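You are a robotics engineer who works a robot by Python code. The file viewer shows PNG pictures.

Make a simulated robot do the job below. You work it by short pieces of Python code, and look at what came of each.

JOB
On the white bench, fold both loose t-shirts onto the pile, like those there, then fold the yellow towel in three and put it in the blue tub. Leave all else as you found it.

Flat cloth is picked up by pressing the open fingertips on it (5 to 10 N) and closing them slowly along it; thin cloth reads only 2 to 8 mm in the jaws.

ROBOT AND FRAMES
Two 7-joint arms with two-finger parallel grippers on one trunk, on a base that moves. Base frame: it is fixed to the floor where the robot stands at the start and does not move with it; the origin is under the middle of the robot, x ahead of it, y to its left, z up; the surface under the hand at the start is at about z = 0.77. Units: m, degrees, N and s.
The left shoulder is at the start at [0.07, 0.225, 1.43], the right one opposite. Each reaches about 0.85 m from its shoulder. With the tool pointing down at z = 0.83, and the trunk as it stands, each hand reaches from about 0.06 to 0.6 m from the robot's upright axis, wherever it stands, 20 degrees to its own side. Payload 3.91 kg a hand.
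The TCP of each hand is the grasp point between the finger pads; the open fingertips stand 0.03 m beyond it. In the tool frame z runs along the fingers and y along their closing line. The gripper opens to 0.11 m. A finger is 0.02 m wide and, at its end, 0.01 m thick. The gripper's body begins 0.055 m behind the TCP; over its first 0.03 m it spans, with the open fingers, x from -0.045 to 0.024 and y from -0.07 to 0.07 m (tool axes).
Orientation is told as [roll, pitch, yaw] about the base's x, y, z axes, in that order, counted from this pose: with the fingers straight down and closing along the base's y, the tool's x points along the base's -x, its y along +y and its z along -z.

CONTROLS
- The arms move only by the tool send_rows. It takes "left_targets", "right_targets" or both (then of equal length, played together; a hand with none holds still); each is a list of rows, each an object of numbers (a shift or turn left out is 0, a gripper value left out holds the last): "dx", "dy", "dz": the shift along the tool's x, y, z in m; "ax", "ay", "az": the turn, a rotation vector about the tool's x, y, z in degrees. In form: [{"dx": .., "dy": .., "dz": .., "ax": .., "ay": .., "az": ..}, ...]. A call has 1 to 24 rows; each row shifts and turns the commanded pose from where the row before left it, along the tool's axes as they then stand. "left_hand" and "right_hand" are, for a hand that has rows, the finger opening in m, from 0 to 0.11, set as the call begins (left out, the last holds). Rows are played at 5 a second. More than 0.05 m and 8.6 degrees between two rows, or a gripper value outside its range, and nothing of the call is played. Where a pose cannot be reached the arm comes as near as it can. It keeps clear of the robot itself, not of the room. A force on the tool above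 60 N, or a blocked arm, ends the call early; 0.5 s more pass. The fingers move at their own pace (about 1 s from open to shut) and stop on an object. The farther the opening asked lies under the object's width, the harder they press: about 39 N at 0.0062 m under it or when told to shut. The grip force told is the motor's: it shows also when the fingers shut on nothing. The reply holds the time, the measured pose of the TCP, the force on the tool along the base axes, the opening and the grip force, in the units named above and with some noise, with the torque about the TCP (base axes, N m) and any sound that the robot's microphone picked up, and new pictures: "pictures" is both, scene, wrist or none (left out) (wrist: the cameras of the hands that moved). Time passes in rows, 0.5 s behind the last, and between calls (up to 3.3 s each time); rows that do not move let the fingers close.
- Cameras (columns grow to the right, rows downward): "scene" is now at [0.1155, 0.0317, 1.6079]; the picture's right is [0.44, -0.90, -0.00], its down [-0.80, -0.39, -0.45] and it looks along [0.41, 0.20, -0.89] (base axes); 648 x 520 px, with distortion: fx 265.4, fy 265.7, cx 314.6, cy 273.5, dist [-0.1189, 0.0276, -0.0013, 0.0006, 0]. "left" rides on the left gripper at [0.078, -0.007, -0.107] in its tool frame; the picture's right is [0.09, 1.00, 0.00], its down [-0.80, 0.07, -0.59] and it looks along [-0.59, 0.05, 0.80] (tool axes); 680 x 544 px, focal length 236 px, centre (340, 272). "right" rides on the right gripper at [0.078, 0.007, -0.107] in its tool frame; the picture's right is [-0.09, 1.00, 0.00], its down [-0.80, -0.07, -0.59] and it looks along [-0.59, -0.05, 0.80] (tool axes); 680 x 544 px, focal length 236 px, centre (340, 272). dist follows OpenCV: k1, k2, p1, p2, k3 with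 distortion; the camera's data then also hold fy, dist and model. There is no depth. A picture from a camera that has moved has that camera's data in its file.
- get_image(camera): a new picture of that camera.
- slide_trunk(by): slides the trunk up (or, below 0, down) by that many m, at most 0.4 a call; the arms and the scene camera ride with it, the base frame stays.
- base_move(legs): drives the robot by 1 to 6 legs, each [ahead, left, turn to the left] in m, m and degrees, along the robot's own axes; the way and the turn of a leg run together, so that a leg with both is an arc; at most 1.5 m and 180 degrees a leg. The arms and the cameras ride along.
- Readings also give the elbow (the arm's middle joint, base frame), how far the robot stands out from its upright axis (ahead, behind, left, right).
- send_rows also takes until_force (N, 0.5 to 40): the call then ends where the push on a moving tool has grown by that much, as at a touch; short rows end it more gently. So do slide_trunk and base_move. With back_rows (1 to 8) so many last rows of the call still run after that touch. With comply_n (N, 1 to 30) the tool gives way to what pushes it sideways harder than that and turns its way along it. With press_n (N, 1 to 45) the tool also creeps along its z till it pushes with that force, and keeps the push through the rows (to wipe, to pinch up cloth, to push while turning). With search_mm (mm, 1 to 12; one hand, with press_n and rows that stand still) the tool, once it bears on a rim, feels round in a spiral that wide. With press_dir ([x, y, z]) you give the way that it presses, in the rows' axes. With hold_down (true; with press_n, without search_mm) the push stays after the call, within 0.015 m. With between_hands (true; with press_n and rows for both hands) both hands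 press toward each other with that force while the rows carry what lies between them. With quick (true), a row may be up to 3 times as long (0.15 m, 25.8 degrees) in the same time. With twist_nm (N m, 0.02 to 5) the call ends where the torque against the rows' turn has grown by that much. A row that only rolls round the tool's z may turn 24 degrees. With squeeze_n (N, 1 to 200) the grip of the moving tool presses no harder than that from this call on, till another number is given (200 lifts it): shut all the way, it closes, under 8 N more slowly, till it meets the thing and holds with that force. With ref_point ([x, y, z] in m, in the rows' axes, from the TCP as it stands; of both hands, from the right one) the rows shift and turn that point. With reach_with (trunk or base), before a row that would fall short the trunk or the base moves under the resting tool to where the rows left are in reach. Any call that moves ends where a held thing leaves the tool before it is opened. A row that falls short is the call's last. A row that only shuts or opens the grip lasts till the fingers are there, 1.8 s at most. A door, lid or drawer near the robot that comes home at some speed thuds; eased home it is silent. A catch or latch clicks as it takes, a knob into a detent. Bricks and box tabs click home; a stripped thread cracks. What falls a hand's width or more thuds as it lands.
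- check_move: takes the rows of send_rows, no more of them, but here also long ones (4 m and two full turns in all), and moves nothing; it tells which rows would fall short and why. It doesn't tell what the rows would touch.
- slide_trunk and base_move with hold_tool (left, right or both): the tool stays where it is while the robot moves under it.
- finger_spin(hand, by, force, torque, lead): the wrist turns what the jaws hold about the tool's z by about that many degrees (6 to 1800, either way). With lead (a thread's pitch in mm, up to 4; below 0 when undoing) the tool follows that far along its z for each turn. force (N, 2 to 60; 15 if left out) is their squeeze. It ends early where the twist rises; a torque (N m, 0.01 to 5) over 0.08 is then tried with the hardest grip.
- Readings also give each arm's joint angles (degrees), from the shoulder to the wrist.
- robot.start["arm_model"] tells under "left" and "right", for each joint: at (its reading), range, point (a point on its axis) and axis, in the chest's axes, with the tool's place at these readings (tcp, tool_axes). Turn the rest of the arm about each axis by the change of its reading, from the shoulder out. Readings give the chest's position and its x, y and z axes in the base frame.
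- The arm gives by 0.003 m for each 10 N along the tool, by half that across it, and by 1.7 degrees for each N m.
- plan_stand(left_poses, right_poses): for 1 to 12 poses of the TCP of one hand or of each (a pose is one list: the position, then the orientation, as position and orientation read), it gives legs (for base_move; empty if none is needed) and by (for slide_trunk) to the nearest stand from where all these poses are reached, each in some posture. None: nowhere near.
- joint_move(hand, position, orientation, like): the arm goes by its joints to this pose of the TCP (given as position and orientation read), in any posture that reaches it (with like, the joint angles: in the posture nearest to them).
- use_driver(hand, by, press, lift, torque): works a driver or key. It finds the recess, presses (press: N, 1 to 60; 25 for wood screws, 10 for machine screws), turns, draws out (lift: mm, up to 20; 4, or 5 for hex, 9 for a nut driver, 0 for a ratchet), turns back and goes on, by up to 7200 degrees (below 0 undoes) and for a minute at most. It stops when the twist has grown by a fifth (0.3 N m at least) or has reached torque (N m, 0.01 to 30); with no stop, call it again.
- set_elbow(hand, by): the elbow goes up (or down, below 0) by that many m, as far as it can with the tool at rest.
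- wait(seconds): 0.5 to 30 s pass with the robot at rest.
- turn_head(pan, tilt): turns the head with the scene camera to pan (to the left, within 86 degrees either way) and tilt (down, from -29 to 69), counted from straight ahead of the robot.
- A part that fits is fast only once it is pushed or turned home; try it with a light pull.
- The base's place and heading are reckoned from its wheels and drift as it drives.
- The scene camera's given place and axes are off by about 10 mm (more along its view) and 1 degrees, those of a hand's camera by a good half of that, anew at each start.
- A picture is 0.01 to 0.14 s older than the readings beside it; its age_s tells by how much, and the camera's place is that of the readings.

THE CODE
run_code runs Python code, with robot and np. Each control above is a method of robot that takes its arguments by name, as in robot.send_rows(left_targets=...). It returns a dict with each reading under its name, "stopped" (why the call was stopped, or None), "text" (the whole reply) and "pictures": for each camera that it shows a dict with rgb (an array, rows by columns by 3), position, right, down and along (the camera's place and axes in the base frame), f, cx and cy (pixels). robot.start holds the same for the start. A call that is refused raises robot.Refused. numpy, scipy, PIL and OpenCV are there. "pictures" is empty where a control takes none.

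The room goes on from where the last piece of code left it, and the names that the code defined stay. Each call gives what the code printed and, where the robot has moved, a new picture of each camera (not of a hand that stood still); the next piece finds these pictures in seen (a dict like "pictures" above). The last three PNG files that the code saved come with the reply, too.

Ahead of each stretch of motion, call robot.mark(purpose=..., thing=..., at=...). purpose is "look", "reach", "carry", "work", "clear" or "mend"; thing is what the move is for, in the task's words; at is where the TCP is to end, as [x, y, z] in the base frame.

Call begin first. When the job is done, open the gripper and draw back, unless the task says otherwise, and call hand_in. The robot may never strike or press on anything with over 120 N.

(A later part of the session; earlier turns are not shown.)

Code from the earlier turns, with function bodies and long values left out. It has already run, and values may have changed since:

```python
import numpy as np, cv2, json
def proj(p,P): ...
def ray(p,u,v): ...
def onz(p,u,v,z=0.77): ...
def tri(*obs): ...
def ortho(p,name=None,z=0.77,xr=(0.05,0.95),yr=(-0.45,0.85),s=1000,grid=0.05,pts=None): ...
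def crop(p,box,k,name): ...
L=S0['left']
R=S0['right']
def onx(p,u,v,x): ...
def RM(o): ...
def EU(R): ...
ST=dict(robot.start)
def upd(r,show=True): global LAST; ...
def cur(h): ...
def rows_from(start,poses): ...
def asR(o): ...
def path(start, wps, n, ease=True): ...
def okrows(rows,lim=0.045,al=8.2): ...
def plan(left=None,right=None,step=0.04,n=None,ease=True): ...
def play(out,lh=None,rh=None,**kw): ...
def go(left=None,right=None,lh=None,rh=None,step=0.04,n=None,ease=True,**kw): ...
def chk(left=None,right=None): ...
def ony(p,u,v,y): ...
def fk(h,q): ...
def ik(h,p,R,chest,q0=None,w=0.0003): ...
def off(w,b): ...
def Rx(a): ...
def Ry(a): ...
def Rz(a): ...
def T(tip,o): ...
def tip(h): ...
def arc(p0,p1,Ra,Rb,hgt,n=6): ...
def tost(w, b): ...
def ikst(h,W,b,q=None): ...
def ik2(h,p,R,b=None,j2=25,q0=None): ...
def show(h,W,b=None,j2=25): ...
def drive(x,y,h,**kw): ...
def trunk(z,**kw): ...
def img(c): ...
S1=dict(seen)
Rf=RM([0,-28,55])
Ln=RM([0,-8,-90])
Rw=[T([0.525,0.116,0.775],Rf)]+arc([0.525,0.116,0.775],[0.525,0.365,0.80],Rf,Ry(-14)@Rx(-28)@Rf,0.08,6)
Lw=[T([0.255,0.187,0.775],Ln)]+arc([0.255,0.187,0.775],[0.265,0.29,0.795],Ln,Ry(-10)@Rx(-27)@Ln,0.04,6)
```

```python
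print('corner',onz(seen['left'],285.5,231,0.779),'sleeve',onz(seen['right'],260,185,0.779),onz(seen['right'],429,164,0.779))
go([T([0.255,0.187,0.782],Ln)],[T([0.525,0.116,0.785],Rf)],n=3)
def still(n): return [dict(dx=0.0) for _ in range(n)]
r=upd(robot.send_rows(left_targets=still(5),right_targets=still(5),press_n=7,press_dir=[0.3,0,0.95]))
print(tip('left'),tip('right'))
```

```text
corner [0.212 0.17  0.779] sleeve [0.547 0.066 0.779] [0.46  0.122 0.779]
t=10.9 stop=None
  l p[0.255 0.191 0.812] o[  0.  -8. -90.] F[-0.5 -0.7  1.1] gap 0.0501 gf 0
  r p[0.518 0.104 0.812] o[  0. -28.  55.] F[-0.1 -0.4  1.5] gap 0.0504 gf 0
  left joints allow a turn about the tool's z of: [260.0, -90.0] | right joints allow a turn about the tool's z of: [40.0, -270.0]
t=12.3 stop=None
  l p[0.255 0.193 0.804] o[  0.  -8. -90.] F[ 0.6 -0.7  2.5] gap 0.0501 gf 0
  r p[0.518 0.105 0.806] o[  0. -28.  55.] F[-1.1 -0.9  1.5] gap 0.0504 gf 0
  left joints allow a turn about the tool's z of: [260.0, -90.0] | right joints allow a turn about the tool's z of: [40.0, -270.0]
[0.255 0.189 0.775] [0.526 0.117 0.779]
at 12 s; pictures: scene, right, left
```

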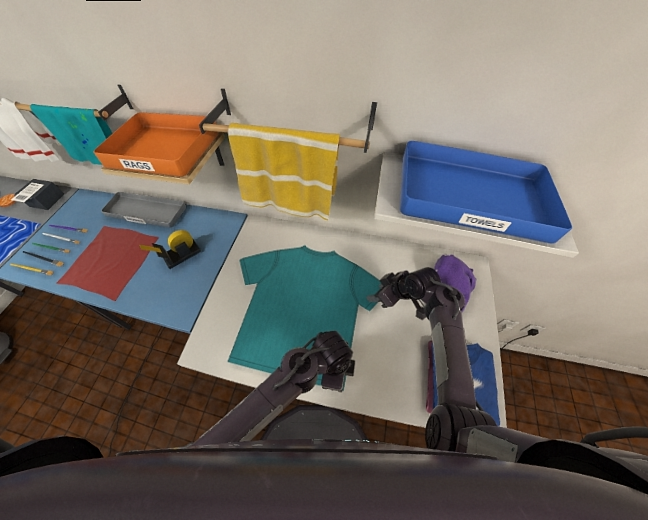

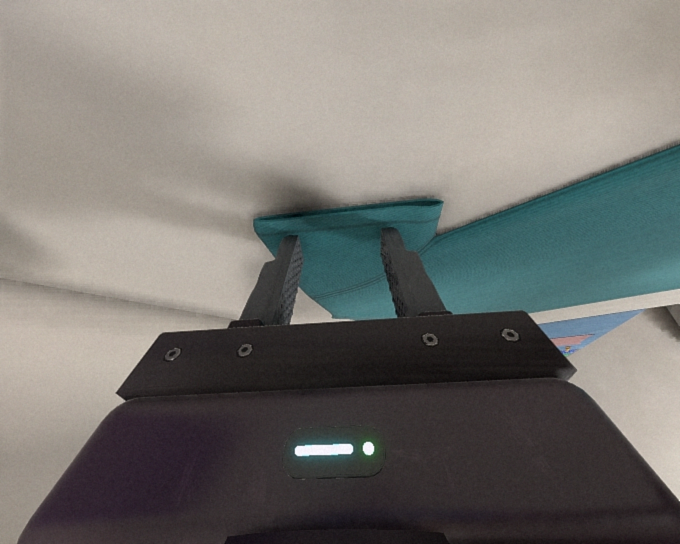

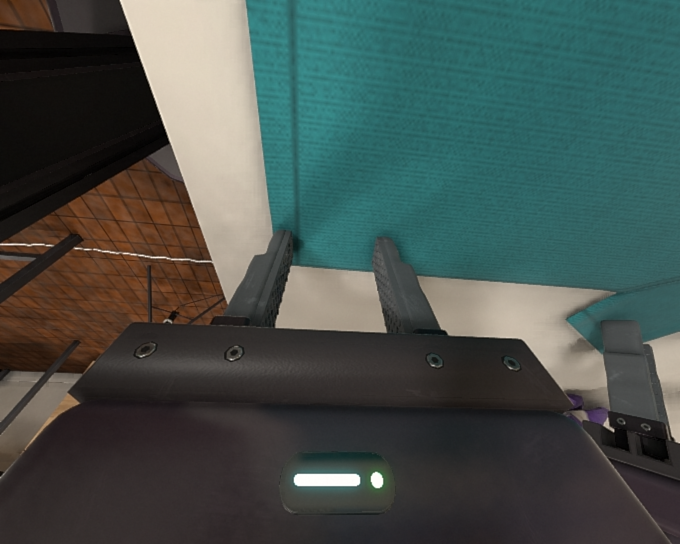

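```python
r=upd(robot.send_rows(left_targets=still(6),right_targets=still(6),press_n=7,press_dir=[0.3,0,0.95],hold_down=True))
print(r['text'])
print(tip('left'),tip('right'))
```

```text
t=13.6 stop=None
  l p[0.255 0.193 0.804] o[  0.  -8. -90.] F[ 0.9 -0.8  6.5] gap 0.0501 gf 0
  r p[0.519 0.106 0.804] o[ -0. -28.  55.] F[-2.5 -1.5  7.9] gap 0.0504 gf 0
  left joints allow a turn about the tool's z of: [260.0, -90.0] | right joints allow a turn about the tool's z of: [40.0, -270.0]
t: 13.6
left_position: [0.2548, 0.1929, 0.8037]
left_orientation: [0.2, -7.9, -89.7]
left_wrist_force: [0.9, -0.8, 6.5]
left_mean force: [0.63, -0.84, 6.15]
left_still pressing with: 7
left_torque: [0.19, 0.5, 0.24]
left_finger_gap: 0.0501
left_finger_force: 0.0
left_joint angles: [-6.8, 1.4, -43.1, 87.9, -13.8, -77.4, -45.1]
left_elbow: [-0.037, 0.42, 1.06]
right_position: [0.5188, 0.106, 0.8036]
right_orientation: [-0.1, -28.2, 55.3]
right_wrist_force: [-2.5, -1.5, 7.9]
right_mean force: [-1.68, -1.25, 4.26]
right_still pressing with: 7
right_torque: [-0.06, -0.21, -0.08]
right_finger_gap: 0.0504
right_finger_force: 0.0
right_joint angles: [7.8, 0.5, 14.3, 69.6, -40.1, -54.3, -20.3]
right_elbow: [0.134, -0.005, 1.066]
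left joints allow a turn about the tool's z of: [260.0, -90.0]
right joints allow a turn about the tool's z of: [40.0, -270.0]
trunk travel left (down, up): [-0.855, 0.085]
robot x, y, heading: [-0.0393, 0.1971, 11.9]
stands out: [0.57, 0.26, 0.29, 0.35]
chest position: [-0.0382, 0.1956, 1.3601]
chest axes: [[0.9787, 0.2054, -0.0016], [-0.2054, 0.9787, 0.0006], [0.0017, -0.0003, 1.0]]
head pan, tilt: [0.0, 58.1]
[0.255 0.189 0.774] [0.527 0.118 0.777]
at 14 s; pictures: scene
```

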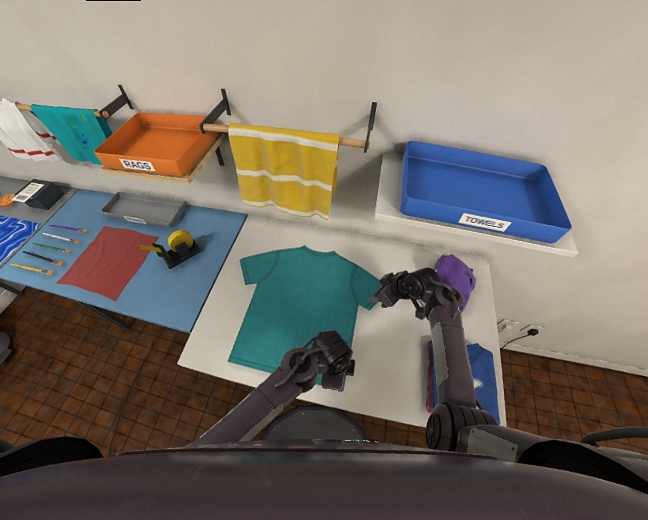

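```python
r=upd(robot.send_rows(left_targets=still(8),right_targets=still(8),left_hand=0.0,right_hand=0.0,squeeze_n=7,press_n=7,press_dir=[0.3,0,0.95]))
print(tip('left'),tip('right'))
crop(img('left'),(170,120,510,380),3,'a.png');crop(img('right'),(170,120,510,380),3,'b.png')
```

```text
t=19.0 stop=None
  l p[0.256 0.192 0.804] o[  0.  -8. -90.] F[ 1.7 -2.7  6.6] gap 0.0059 gf 6
  r p[0.518 0.106 0.804] o[  0. -28.  55.] F[-1.2  0.3  6.3] gap 0.0047 gf 10
  left joints allow a turn about the tool's z of: [260.0, -90.0] | right joints allow a turn about the tool's z of: [40.0, -270.0]
[0.256 0.188 0.774] [0.526 0.118 0.777]
at 19 s; pictures: scene, right, left, a.png, b.png
```

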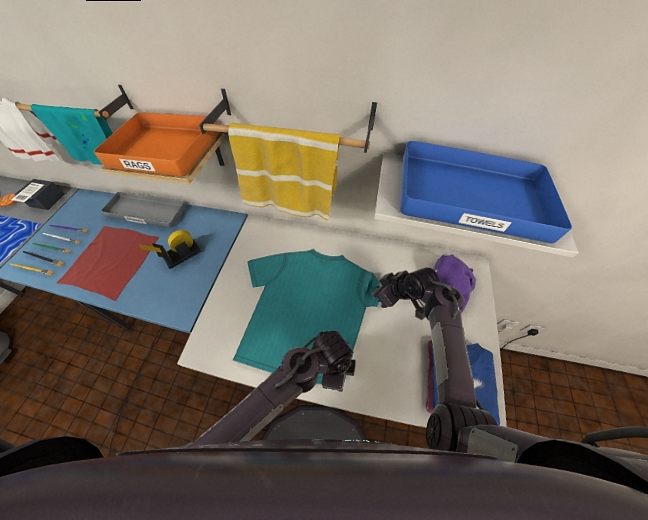

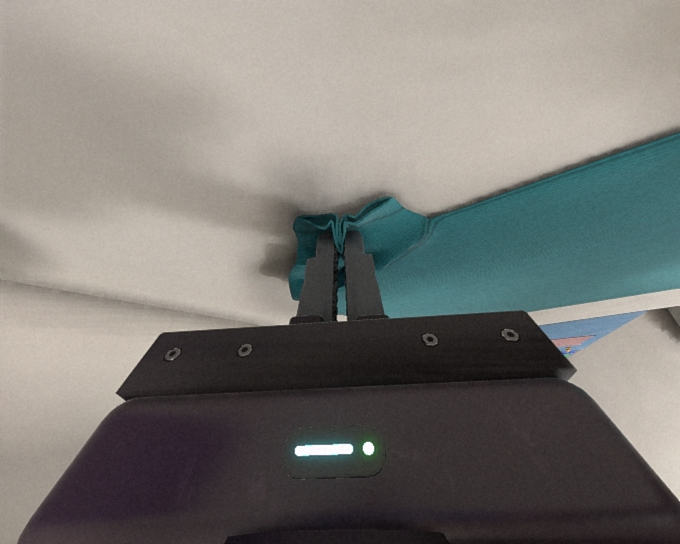

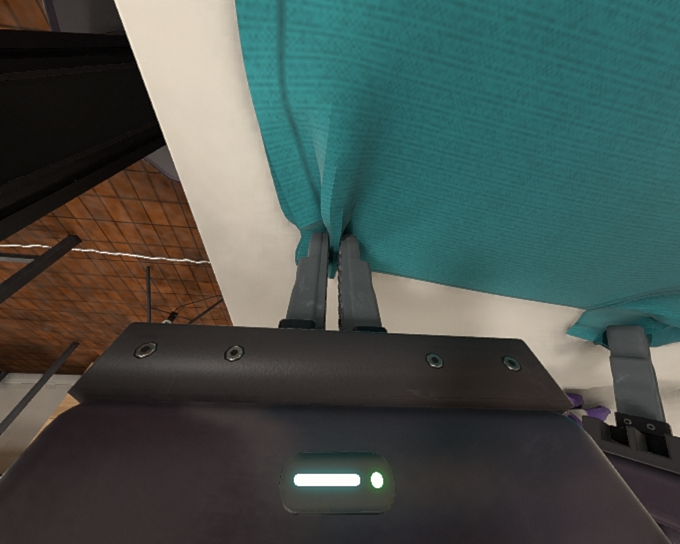

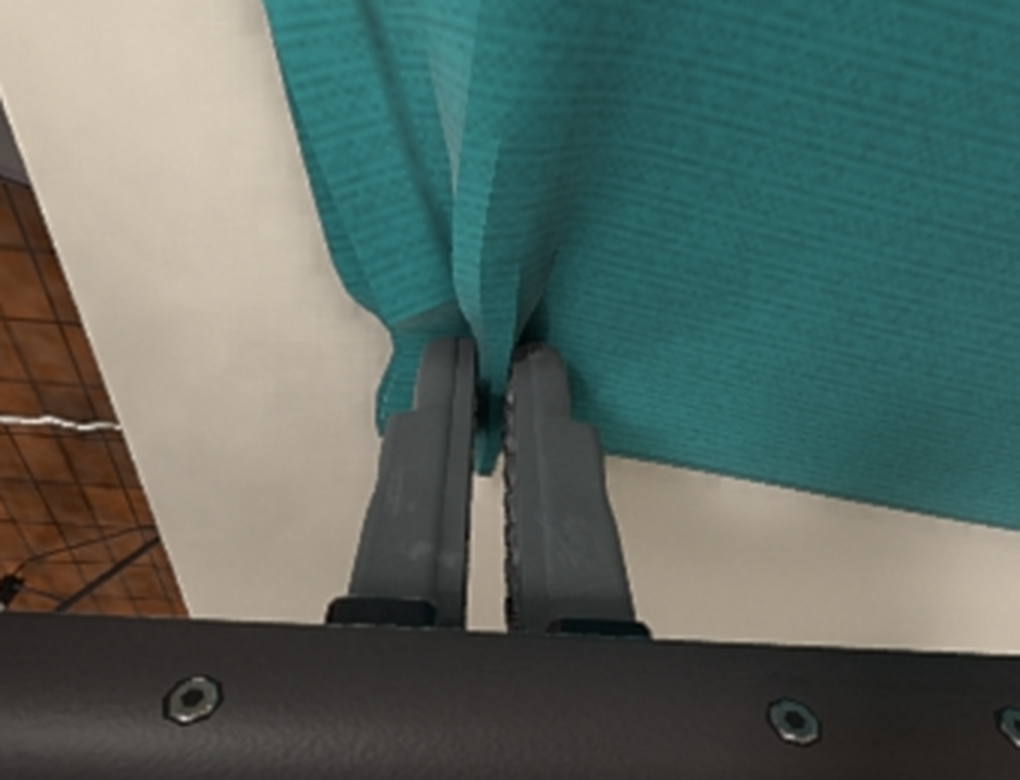

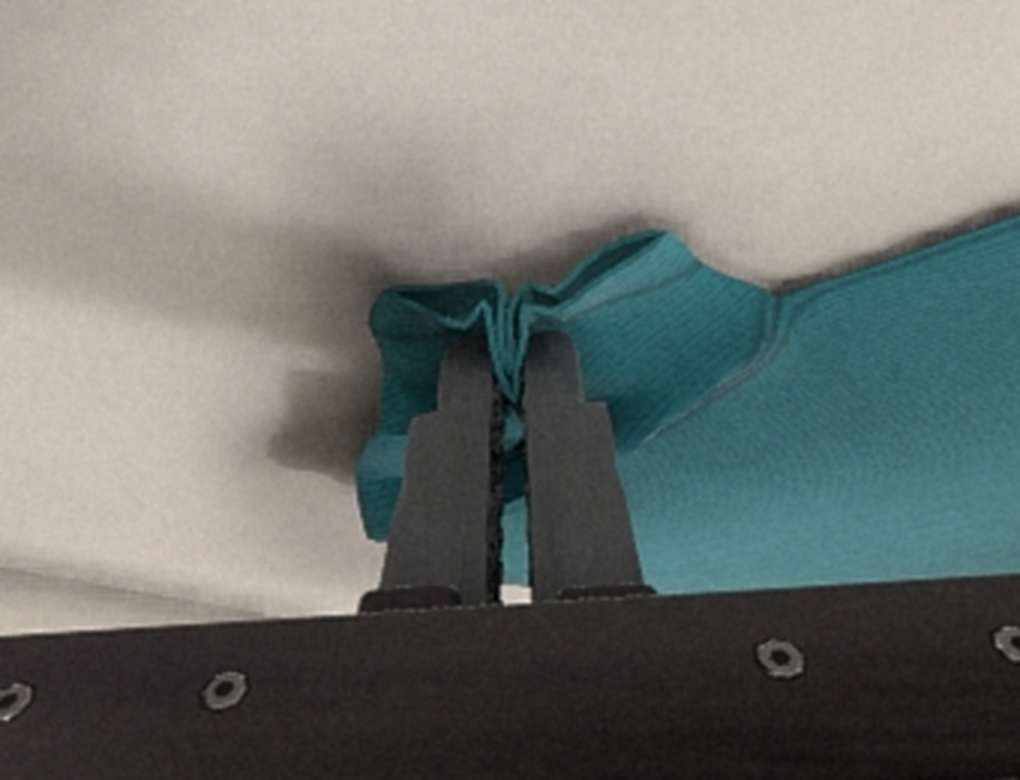

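```python
def oz(p=None,name='a.png',z=0.778,pts=None,xr=(0.12,0.78),yr=(-0.32,0.68),s=1400):
    return ortho(p or img('scene'),name,z=z,xr=xr,yr=yr,s=s,pts=pts)
oz(S1['scene'],'a.png');oz(None,'b.png')
```

```text
at 19 s; pictures: a.png, b.png
```

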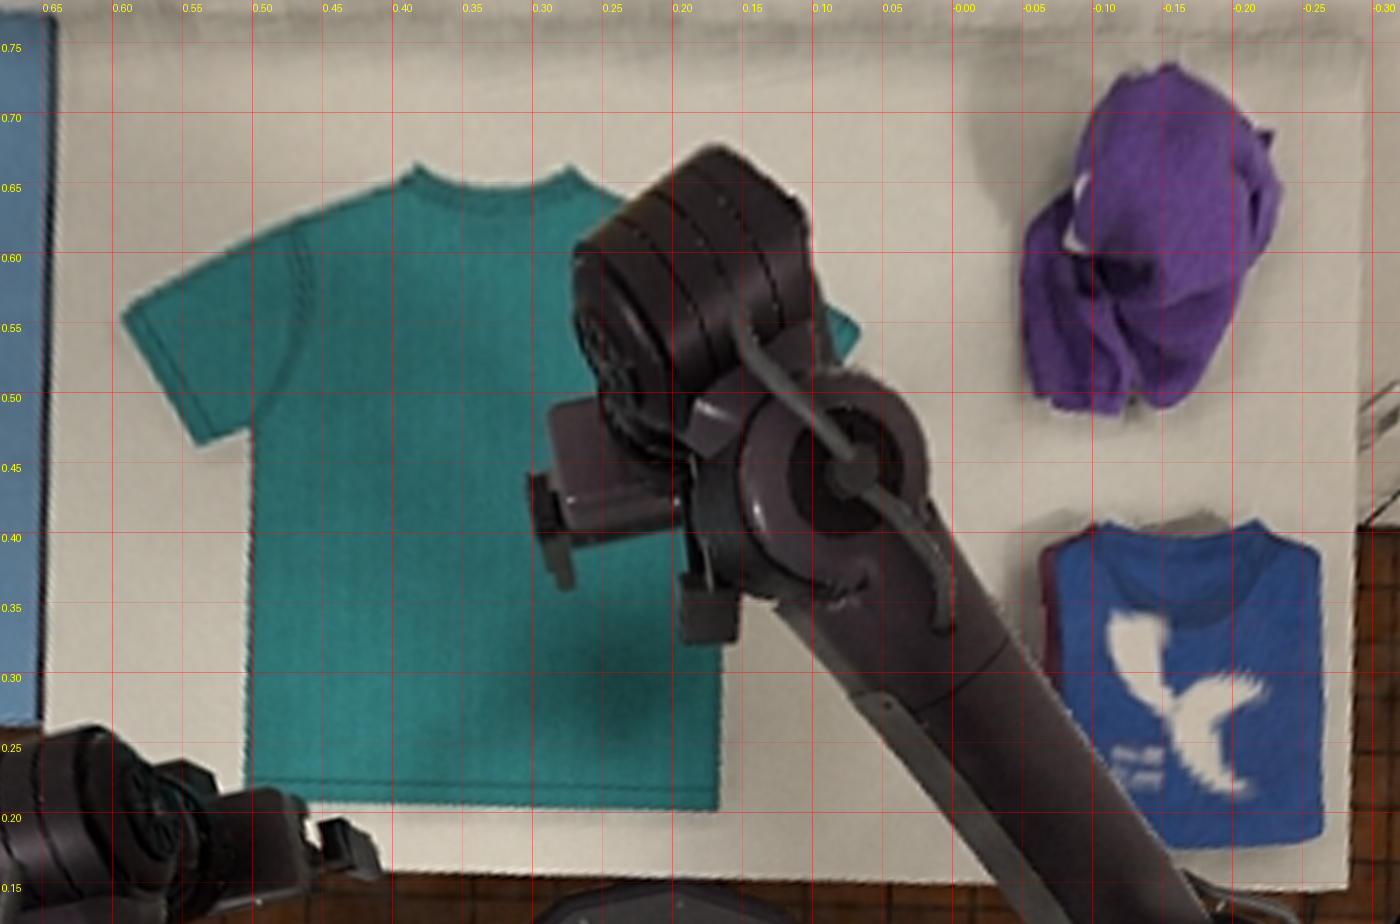

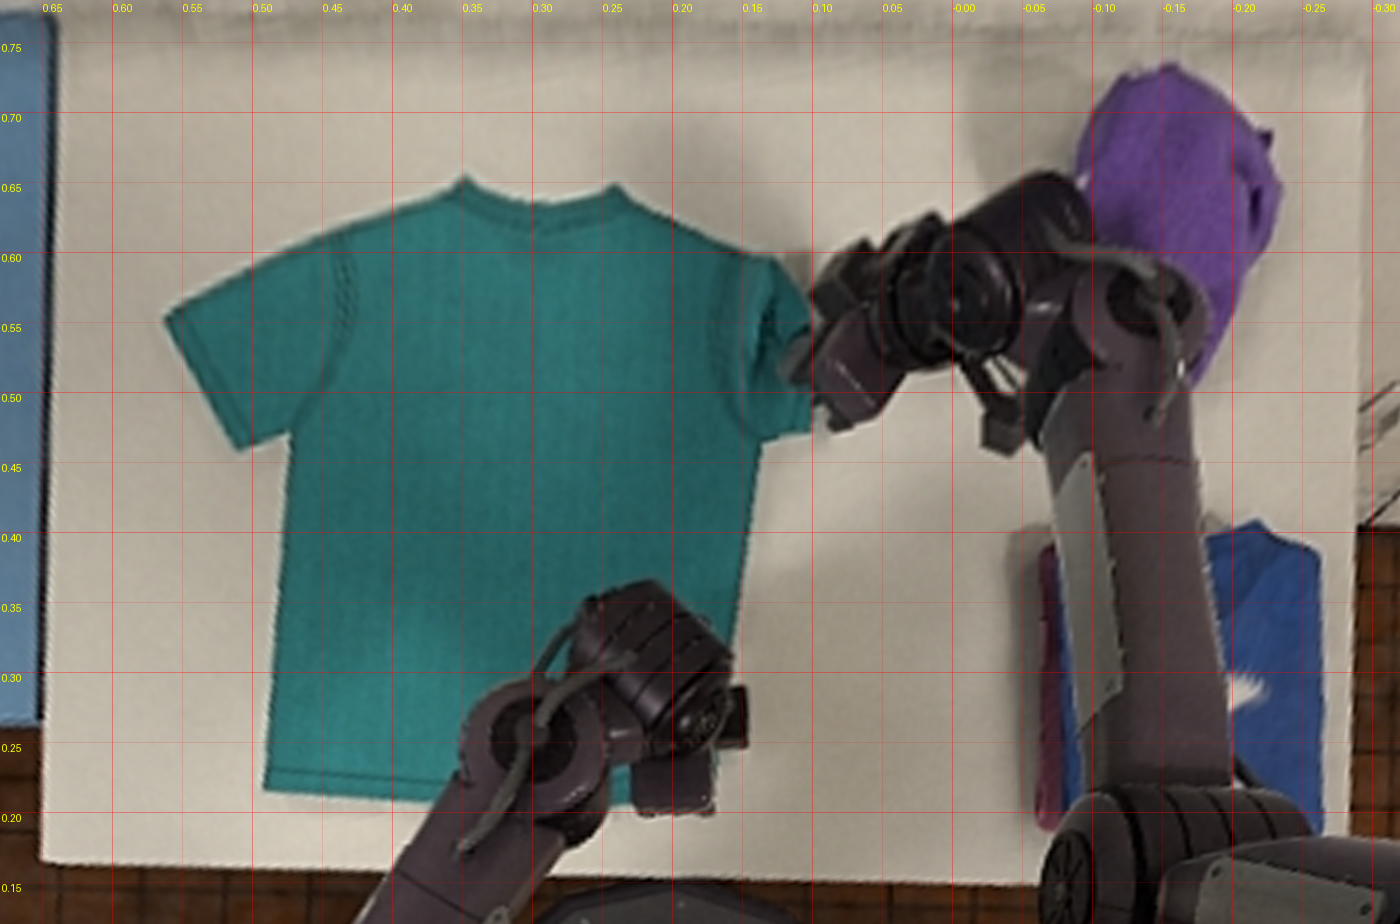

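```python
robot.mark(purpose='work',thing='teal t-shirt',at=[0.50,0.335,0.82])
Rw=arc(tip('right'),[0.515,0.328,0.80],Rf,Ry(-12)@Rx(-35)@Rf,0.09,8)
Lw=arc(tip('left'),[0.263,0.274,0.80],Ln,Ry(-8)@Rx(-35)@Ln,0.04,8)
chk(Lw,Rw)
go(Lw[:6],Rw[:6],lh=0.0,rh=0.0,step=0.025,squeeze_n=25)
oz()
```

```text
every row is in reach
t=23.5 stop=None
  l p[0.259 0.28  0.846] o[  7. -34. -94.] F[-0.7 -2.8  1.3] gap 0.0035 gf 24
  r p[0.504 0.3   0.885] o[-23. -10.  60.] F[-0.4 -0.3  1.1] gap 0.0040 gf 21
  left joints allow a turn about the tool's z of: [190.0, -160.0] | right joints allow a turn about the tool's z of: [80.0, -300.0]
at 24 s; pictures: scene, right, left, a.png
```

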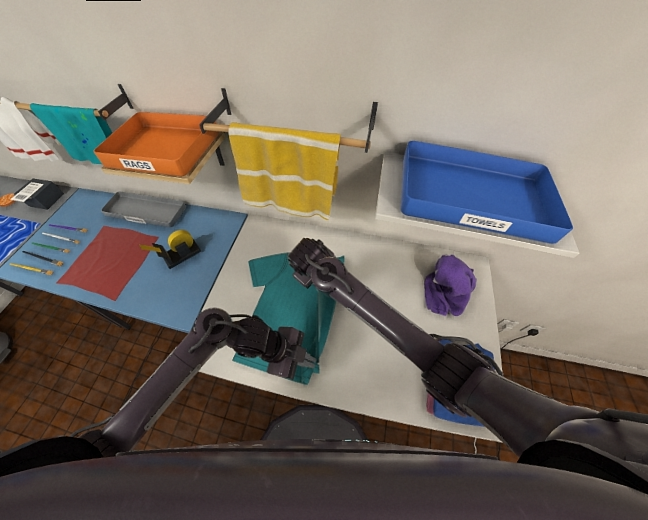

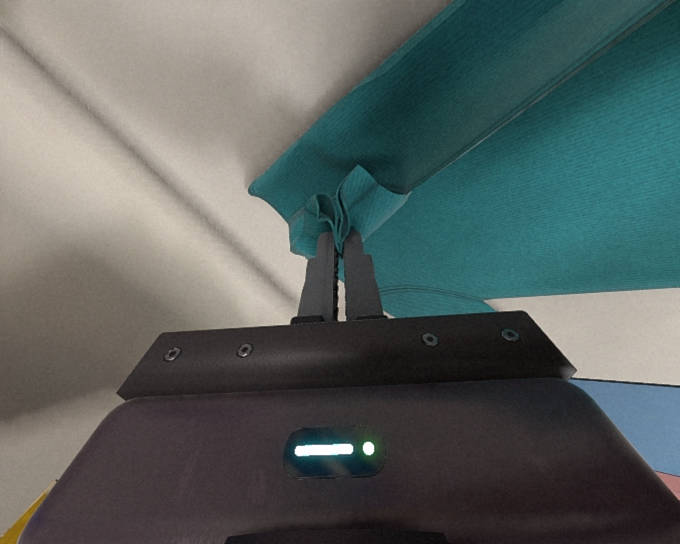

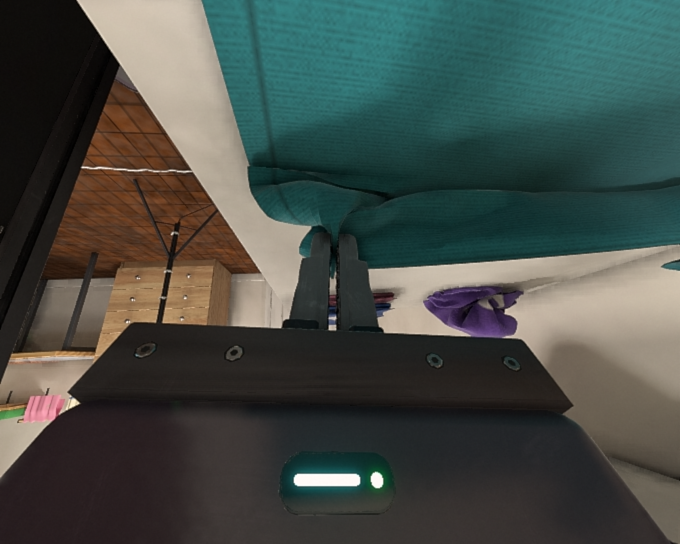

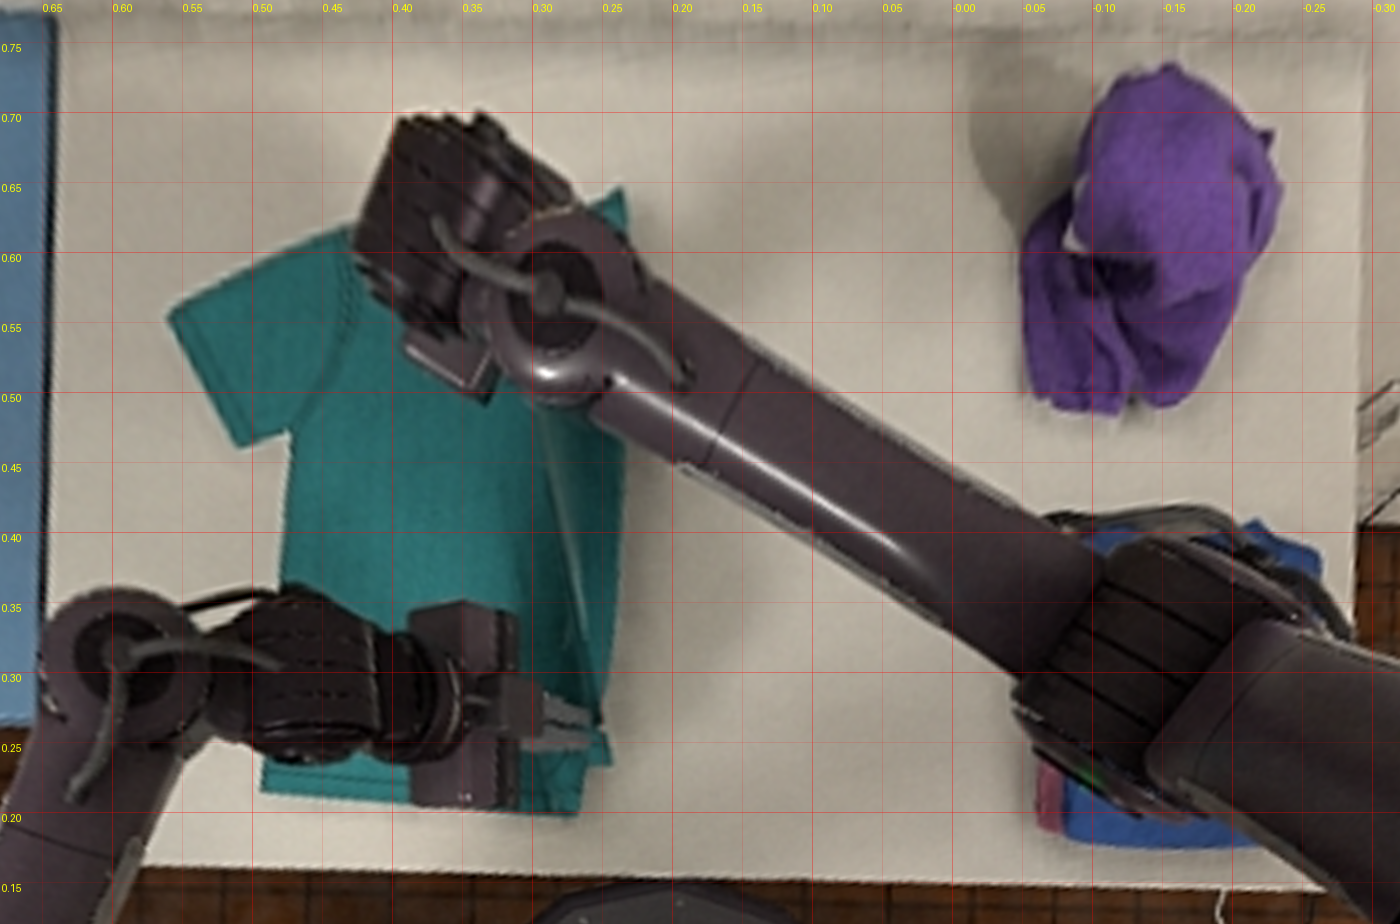

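```python
Ln2=Ry(-8)@Rx(-45)@Ln;Rf2=Ry(-12)@Rx(-45)@Rf
Lw=[T([0.263,0.268,0.808],Ln2)];Rw=[T([0.515,0.325,0.808],Rf2)]
chk(Lw,Rw)
go(Lw,Rw,step=0.02)
oz()
```

```text
right hand would fall short: row 1 (row 1: the arm would meet the robot's body; short by 0.008 m and 2.0 degrees; the last pose is in reach with the trunk moved by -0.1 m; with reach_with the robot looks for a place from which the rows are in reach)
t=27.9 stop=None
  l p[0.26  0.291 0.826] o[  13.  -53. -101.] F[-1.3 -4.1 -0.6] gap 0.0035 gf 23
  r p[0.502 0.33  0.839] o[-33.   2.  58.] F[-0.1  2.   1.9] gap 0.0040 gf 21
  right hand out of reach, approached as far as the arm can: row 4 (row 4: the arm would meet the robot's body; short by 0.008 m and 2.0 degrees) | left joints allow a turn about the tool's z of: [210.0, -200.0] | right joints allow a turn about the tool's z of: [0.0, -110.0]
at 28 s; pictures: scene, right, left, a.png
```

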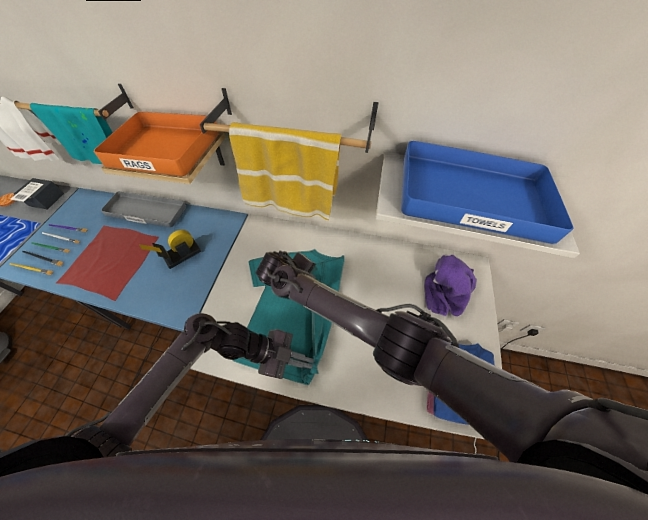

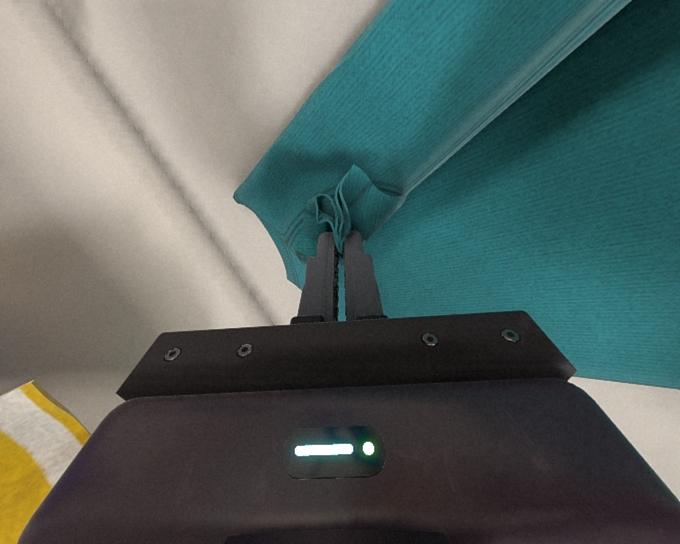

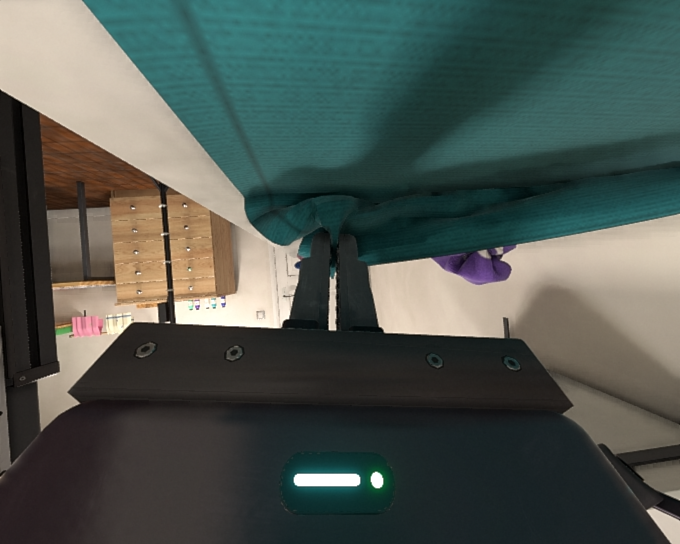

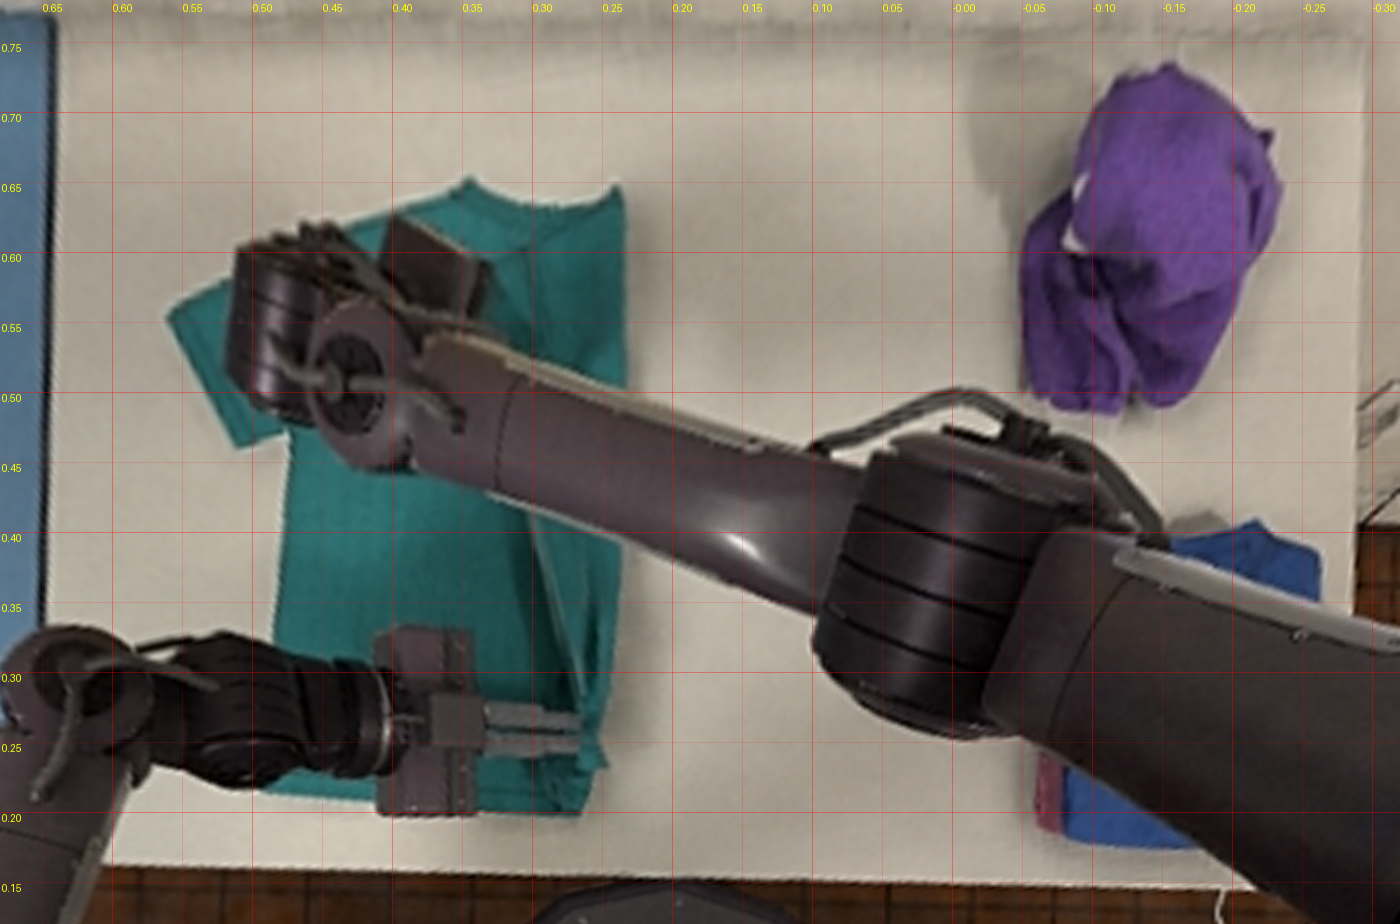

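```python
Rf2=Ry(-12)@Rx(-42)@Rf
Lw=[T([0.263,0.243,0.812],Ln2)];Rw=[T([0.513,0.278,0.812],Rf2)]
go(Lw,Rw,step=0.02)
oz()
```

```text
t=29.8 stop=None
  l p[0.261 0.268 0.83 ] o[  13.  -53. -101.] F[-1.  -6.5  1.2] gap 0.0035 gf 24
  r p[0.499 0.288 0.837] o[-33.   2.  58.] F[0.7 2.3 2.6] gap 0.0040 gf 20
  left joints allow a turn about the tool's z of: [210.0, -200.0] | right joints allow a turn about the tool's z of: [70.0, -270.0]
at 30 s; pictures: scene, right, left, a.png
```

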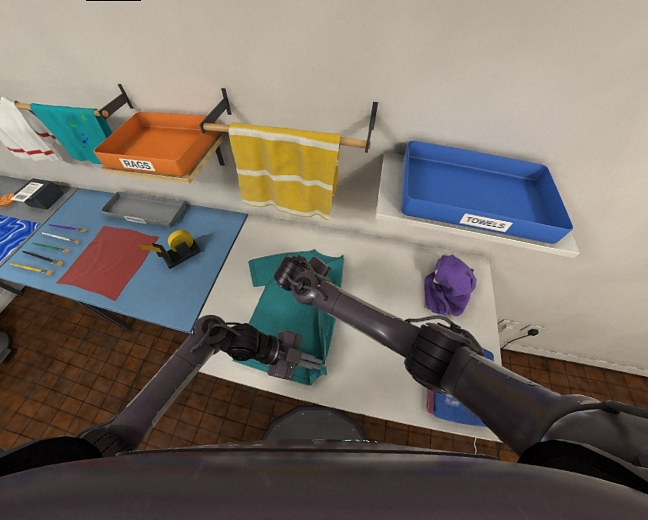

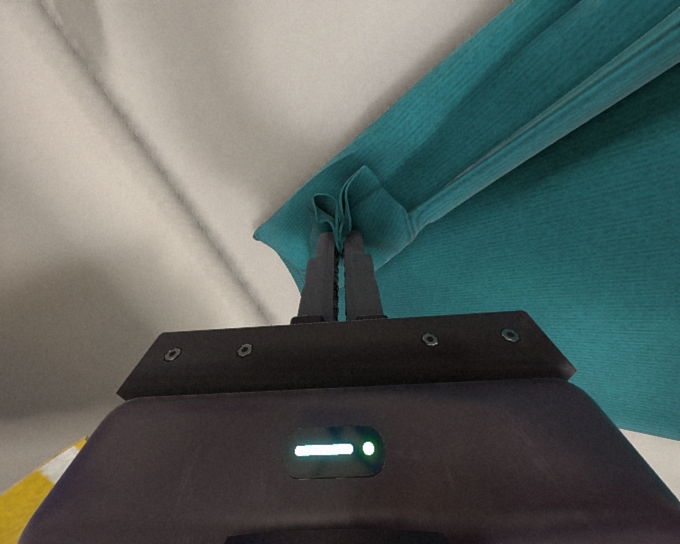

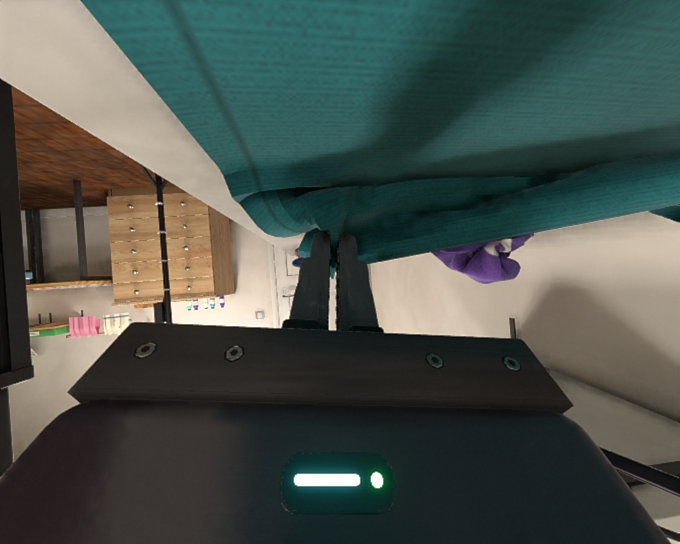

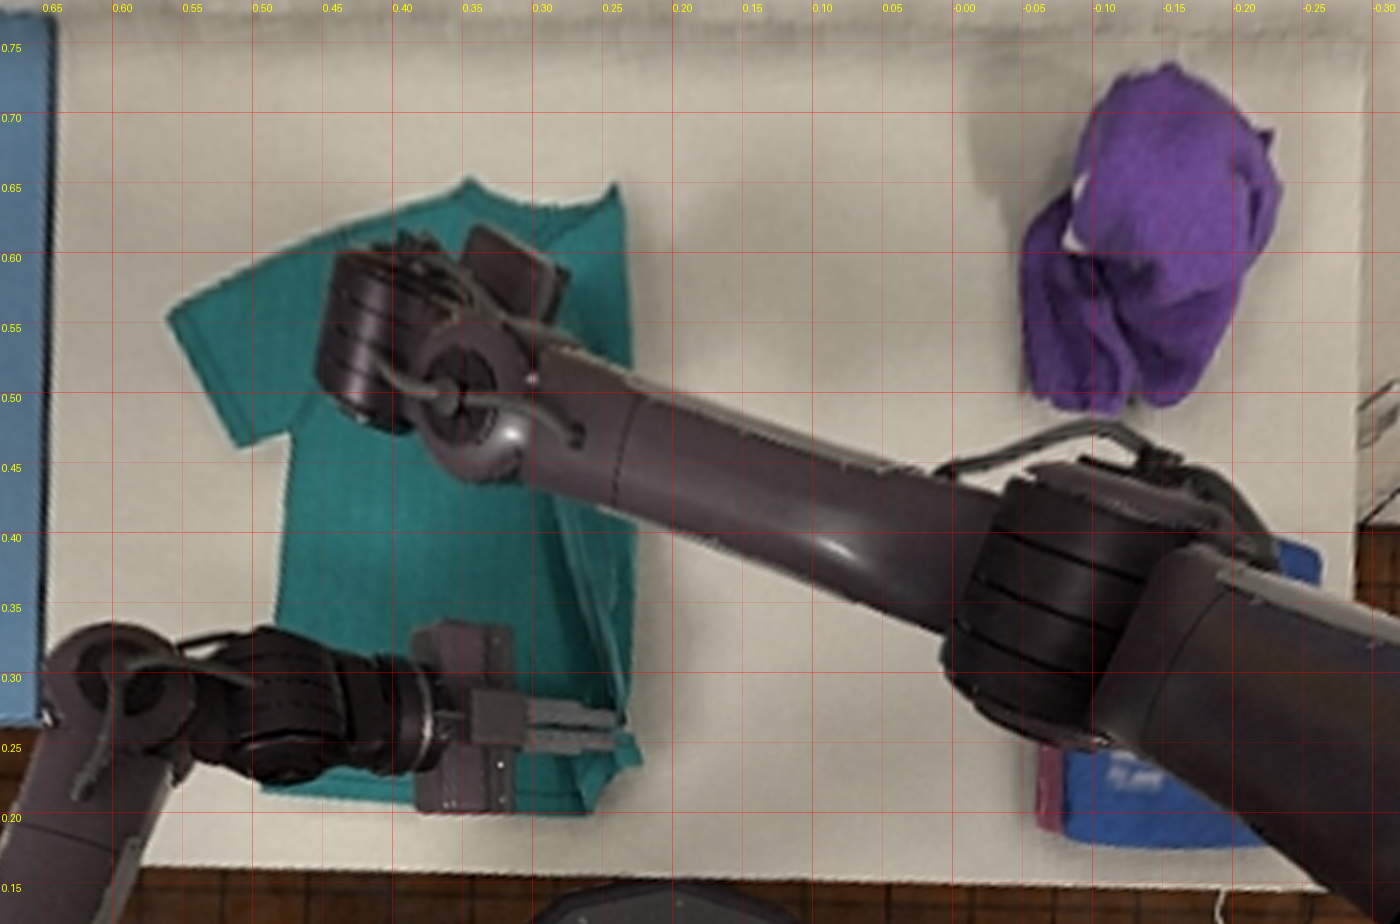

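```python
robot.mark(purpose='clear',thing='teal t-shirt',at=[0.24,0.42,0.90])
go([T([0.263,0.262,0.812],Ln2)],None,lh=0.035,n=5)
go([T([0.25,0.38,0.89],RM([5,-35,-90]))],None)
oz()
```

```text
t=31.3 stop=None
  l p[0.261 0.286 0.83 ] o[  13.  -52. -100.] F[-1.  -3.6  1.8] gap 0.0355 gf 0
  r p[0.499 0.288 0.837] o[-33.   2.  58.] F[0.8 1.9 2.5] gap 0.0040 gf 21
  left joints allow a turn about the tool's z of: [210.0, -200.0]
t=32.7 stop=None
  l p[0.247 0.397 0.915] o[  5. -34. -90.] F[-1.  -3.8  1. ] gap 0.0355 gf 0
  r p[0.499 0.288 0.837] o[-33.   2.  58.] F[0.6 1.3 2. ] gap 0.0040 gf 21
  left joints allow a turn about the tool's z of: [190.0, -160.0]
at 33 s; pictures: scene, left, a.png
```

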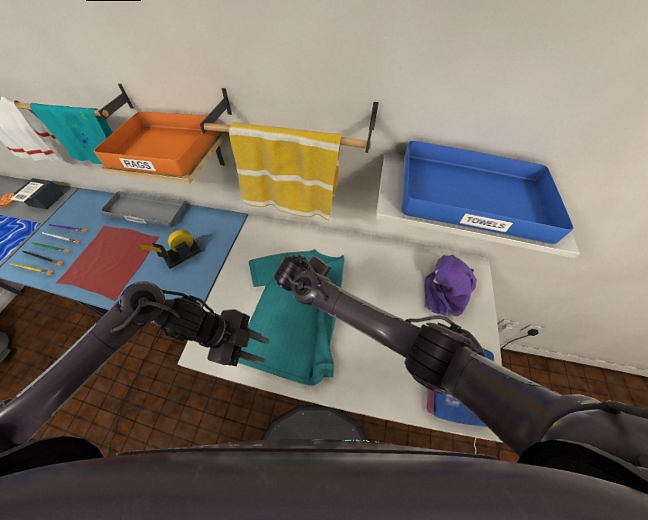

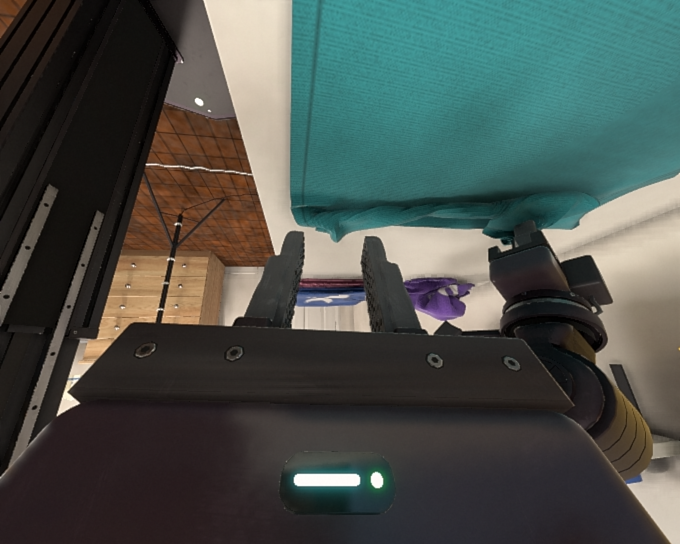

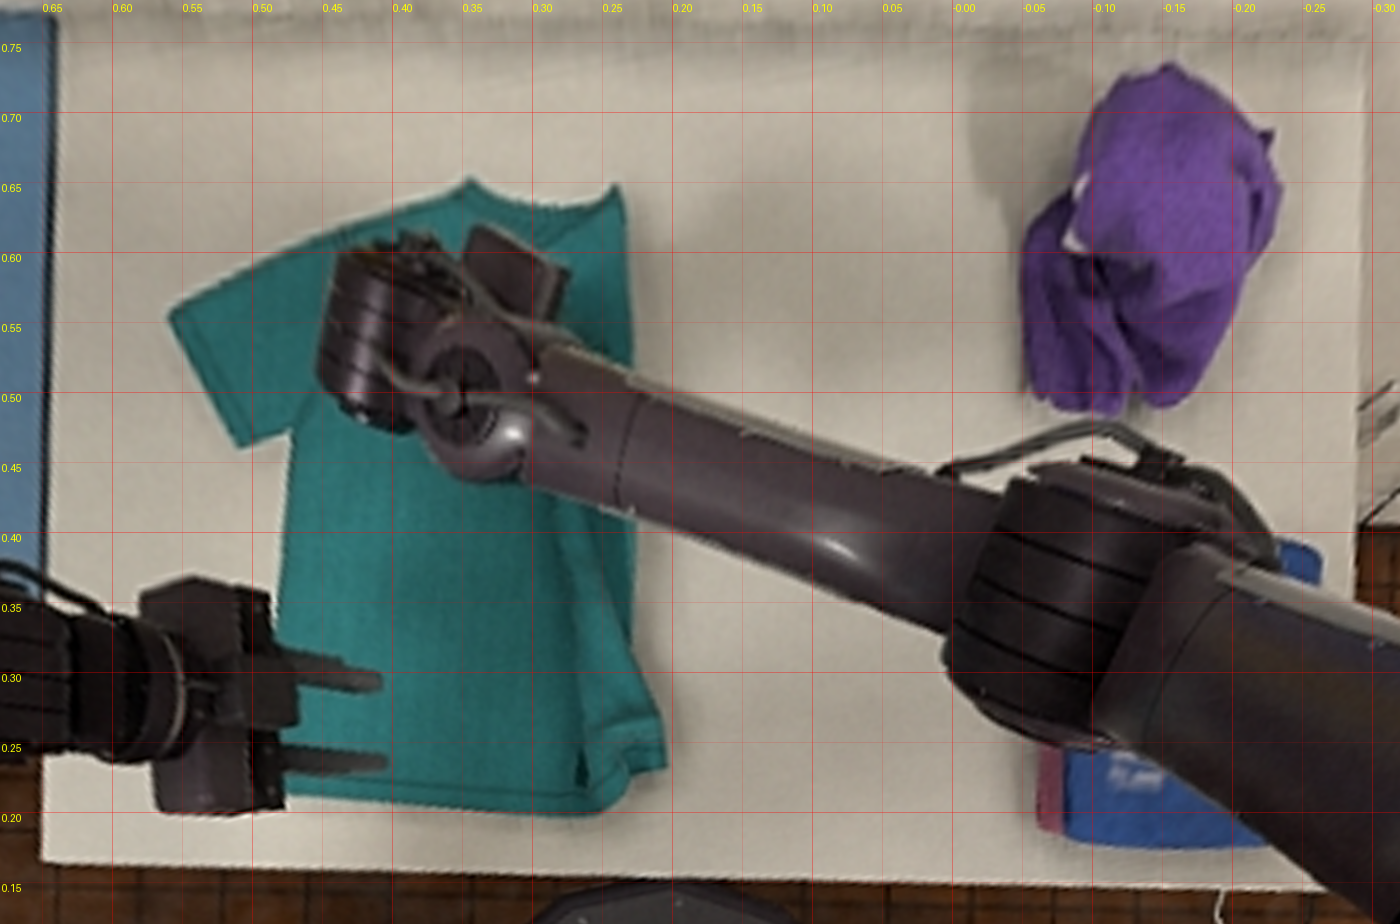

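```python
pl=img('left');ps=img('scene');pr=img('right')
crop(pl,(270,150,620,300),4,'a.png');crop(ps,(290,300,360,395),12,'b.png');crop(pr,(230,0,680,330),3,'c.png')
print(pl['position'])
```

```text
[0.231 0.52  0.958]
at 33 s; pictures: a.png, b.png, c.png
```

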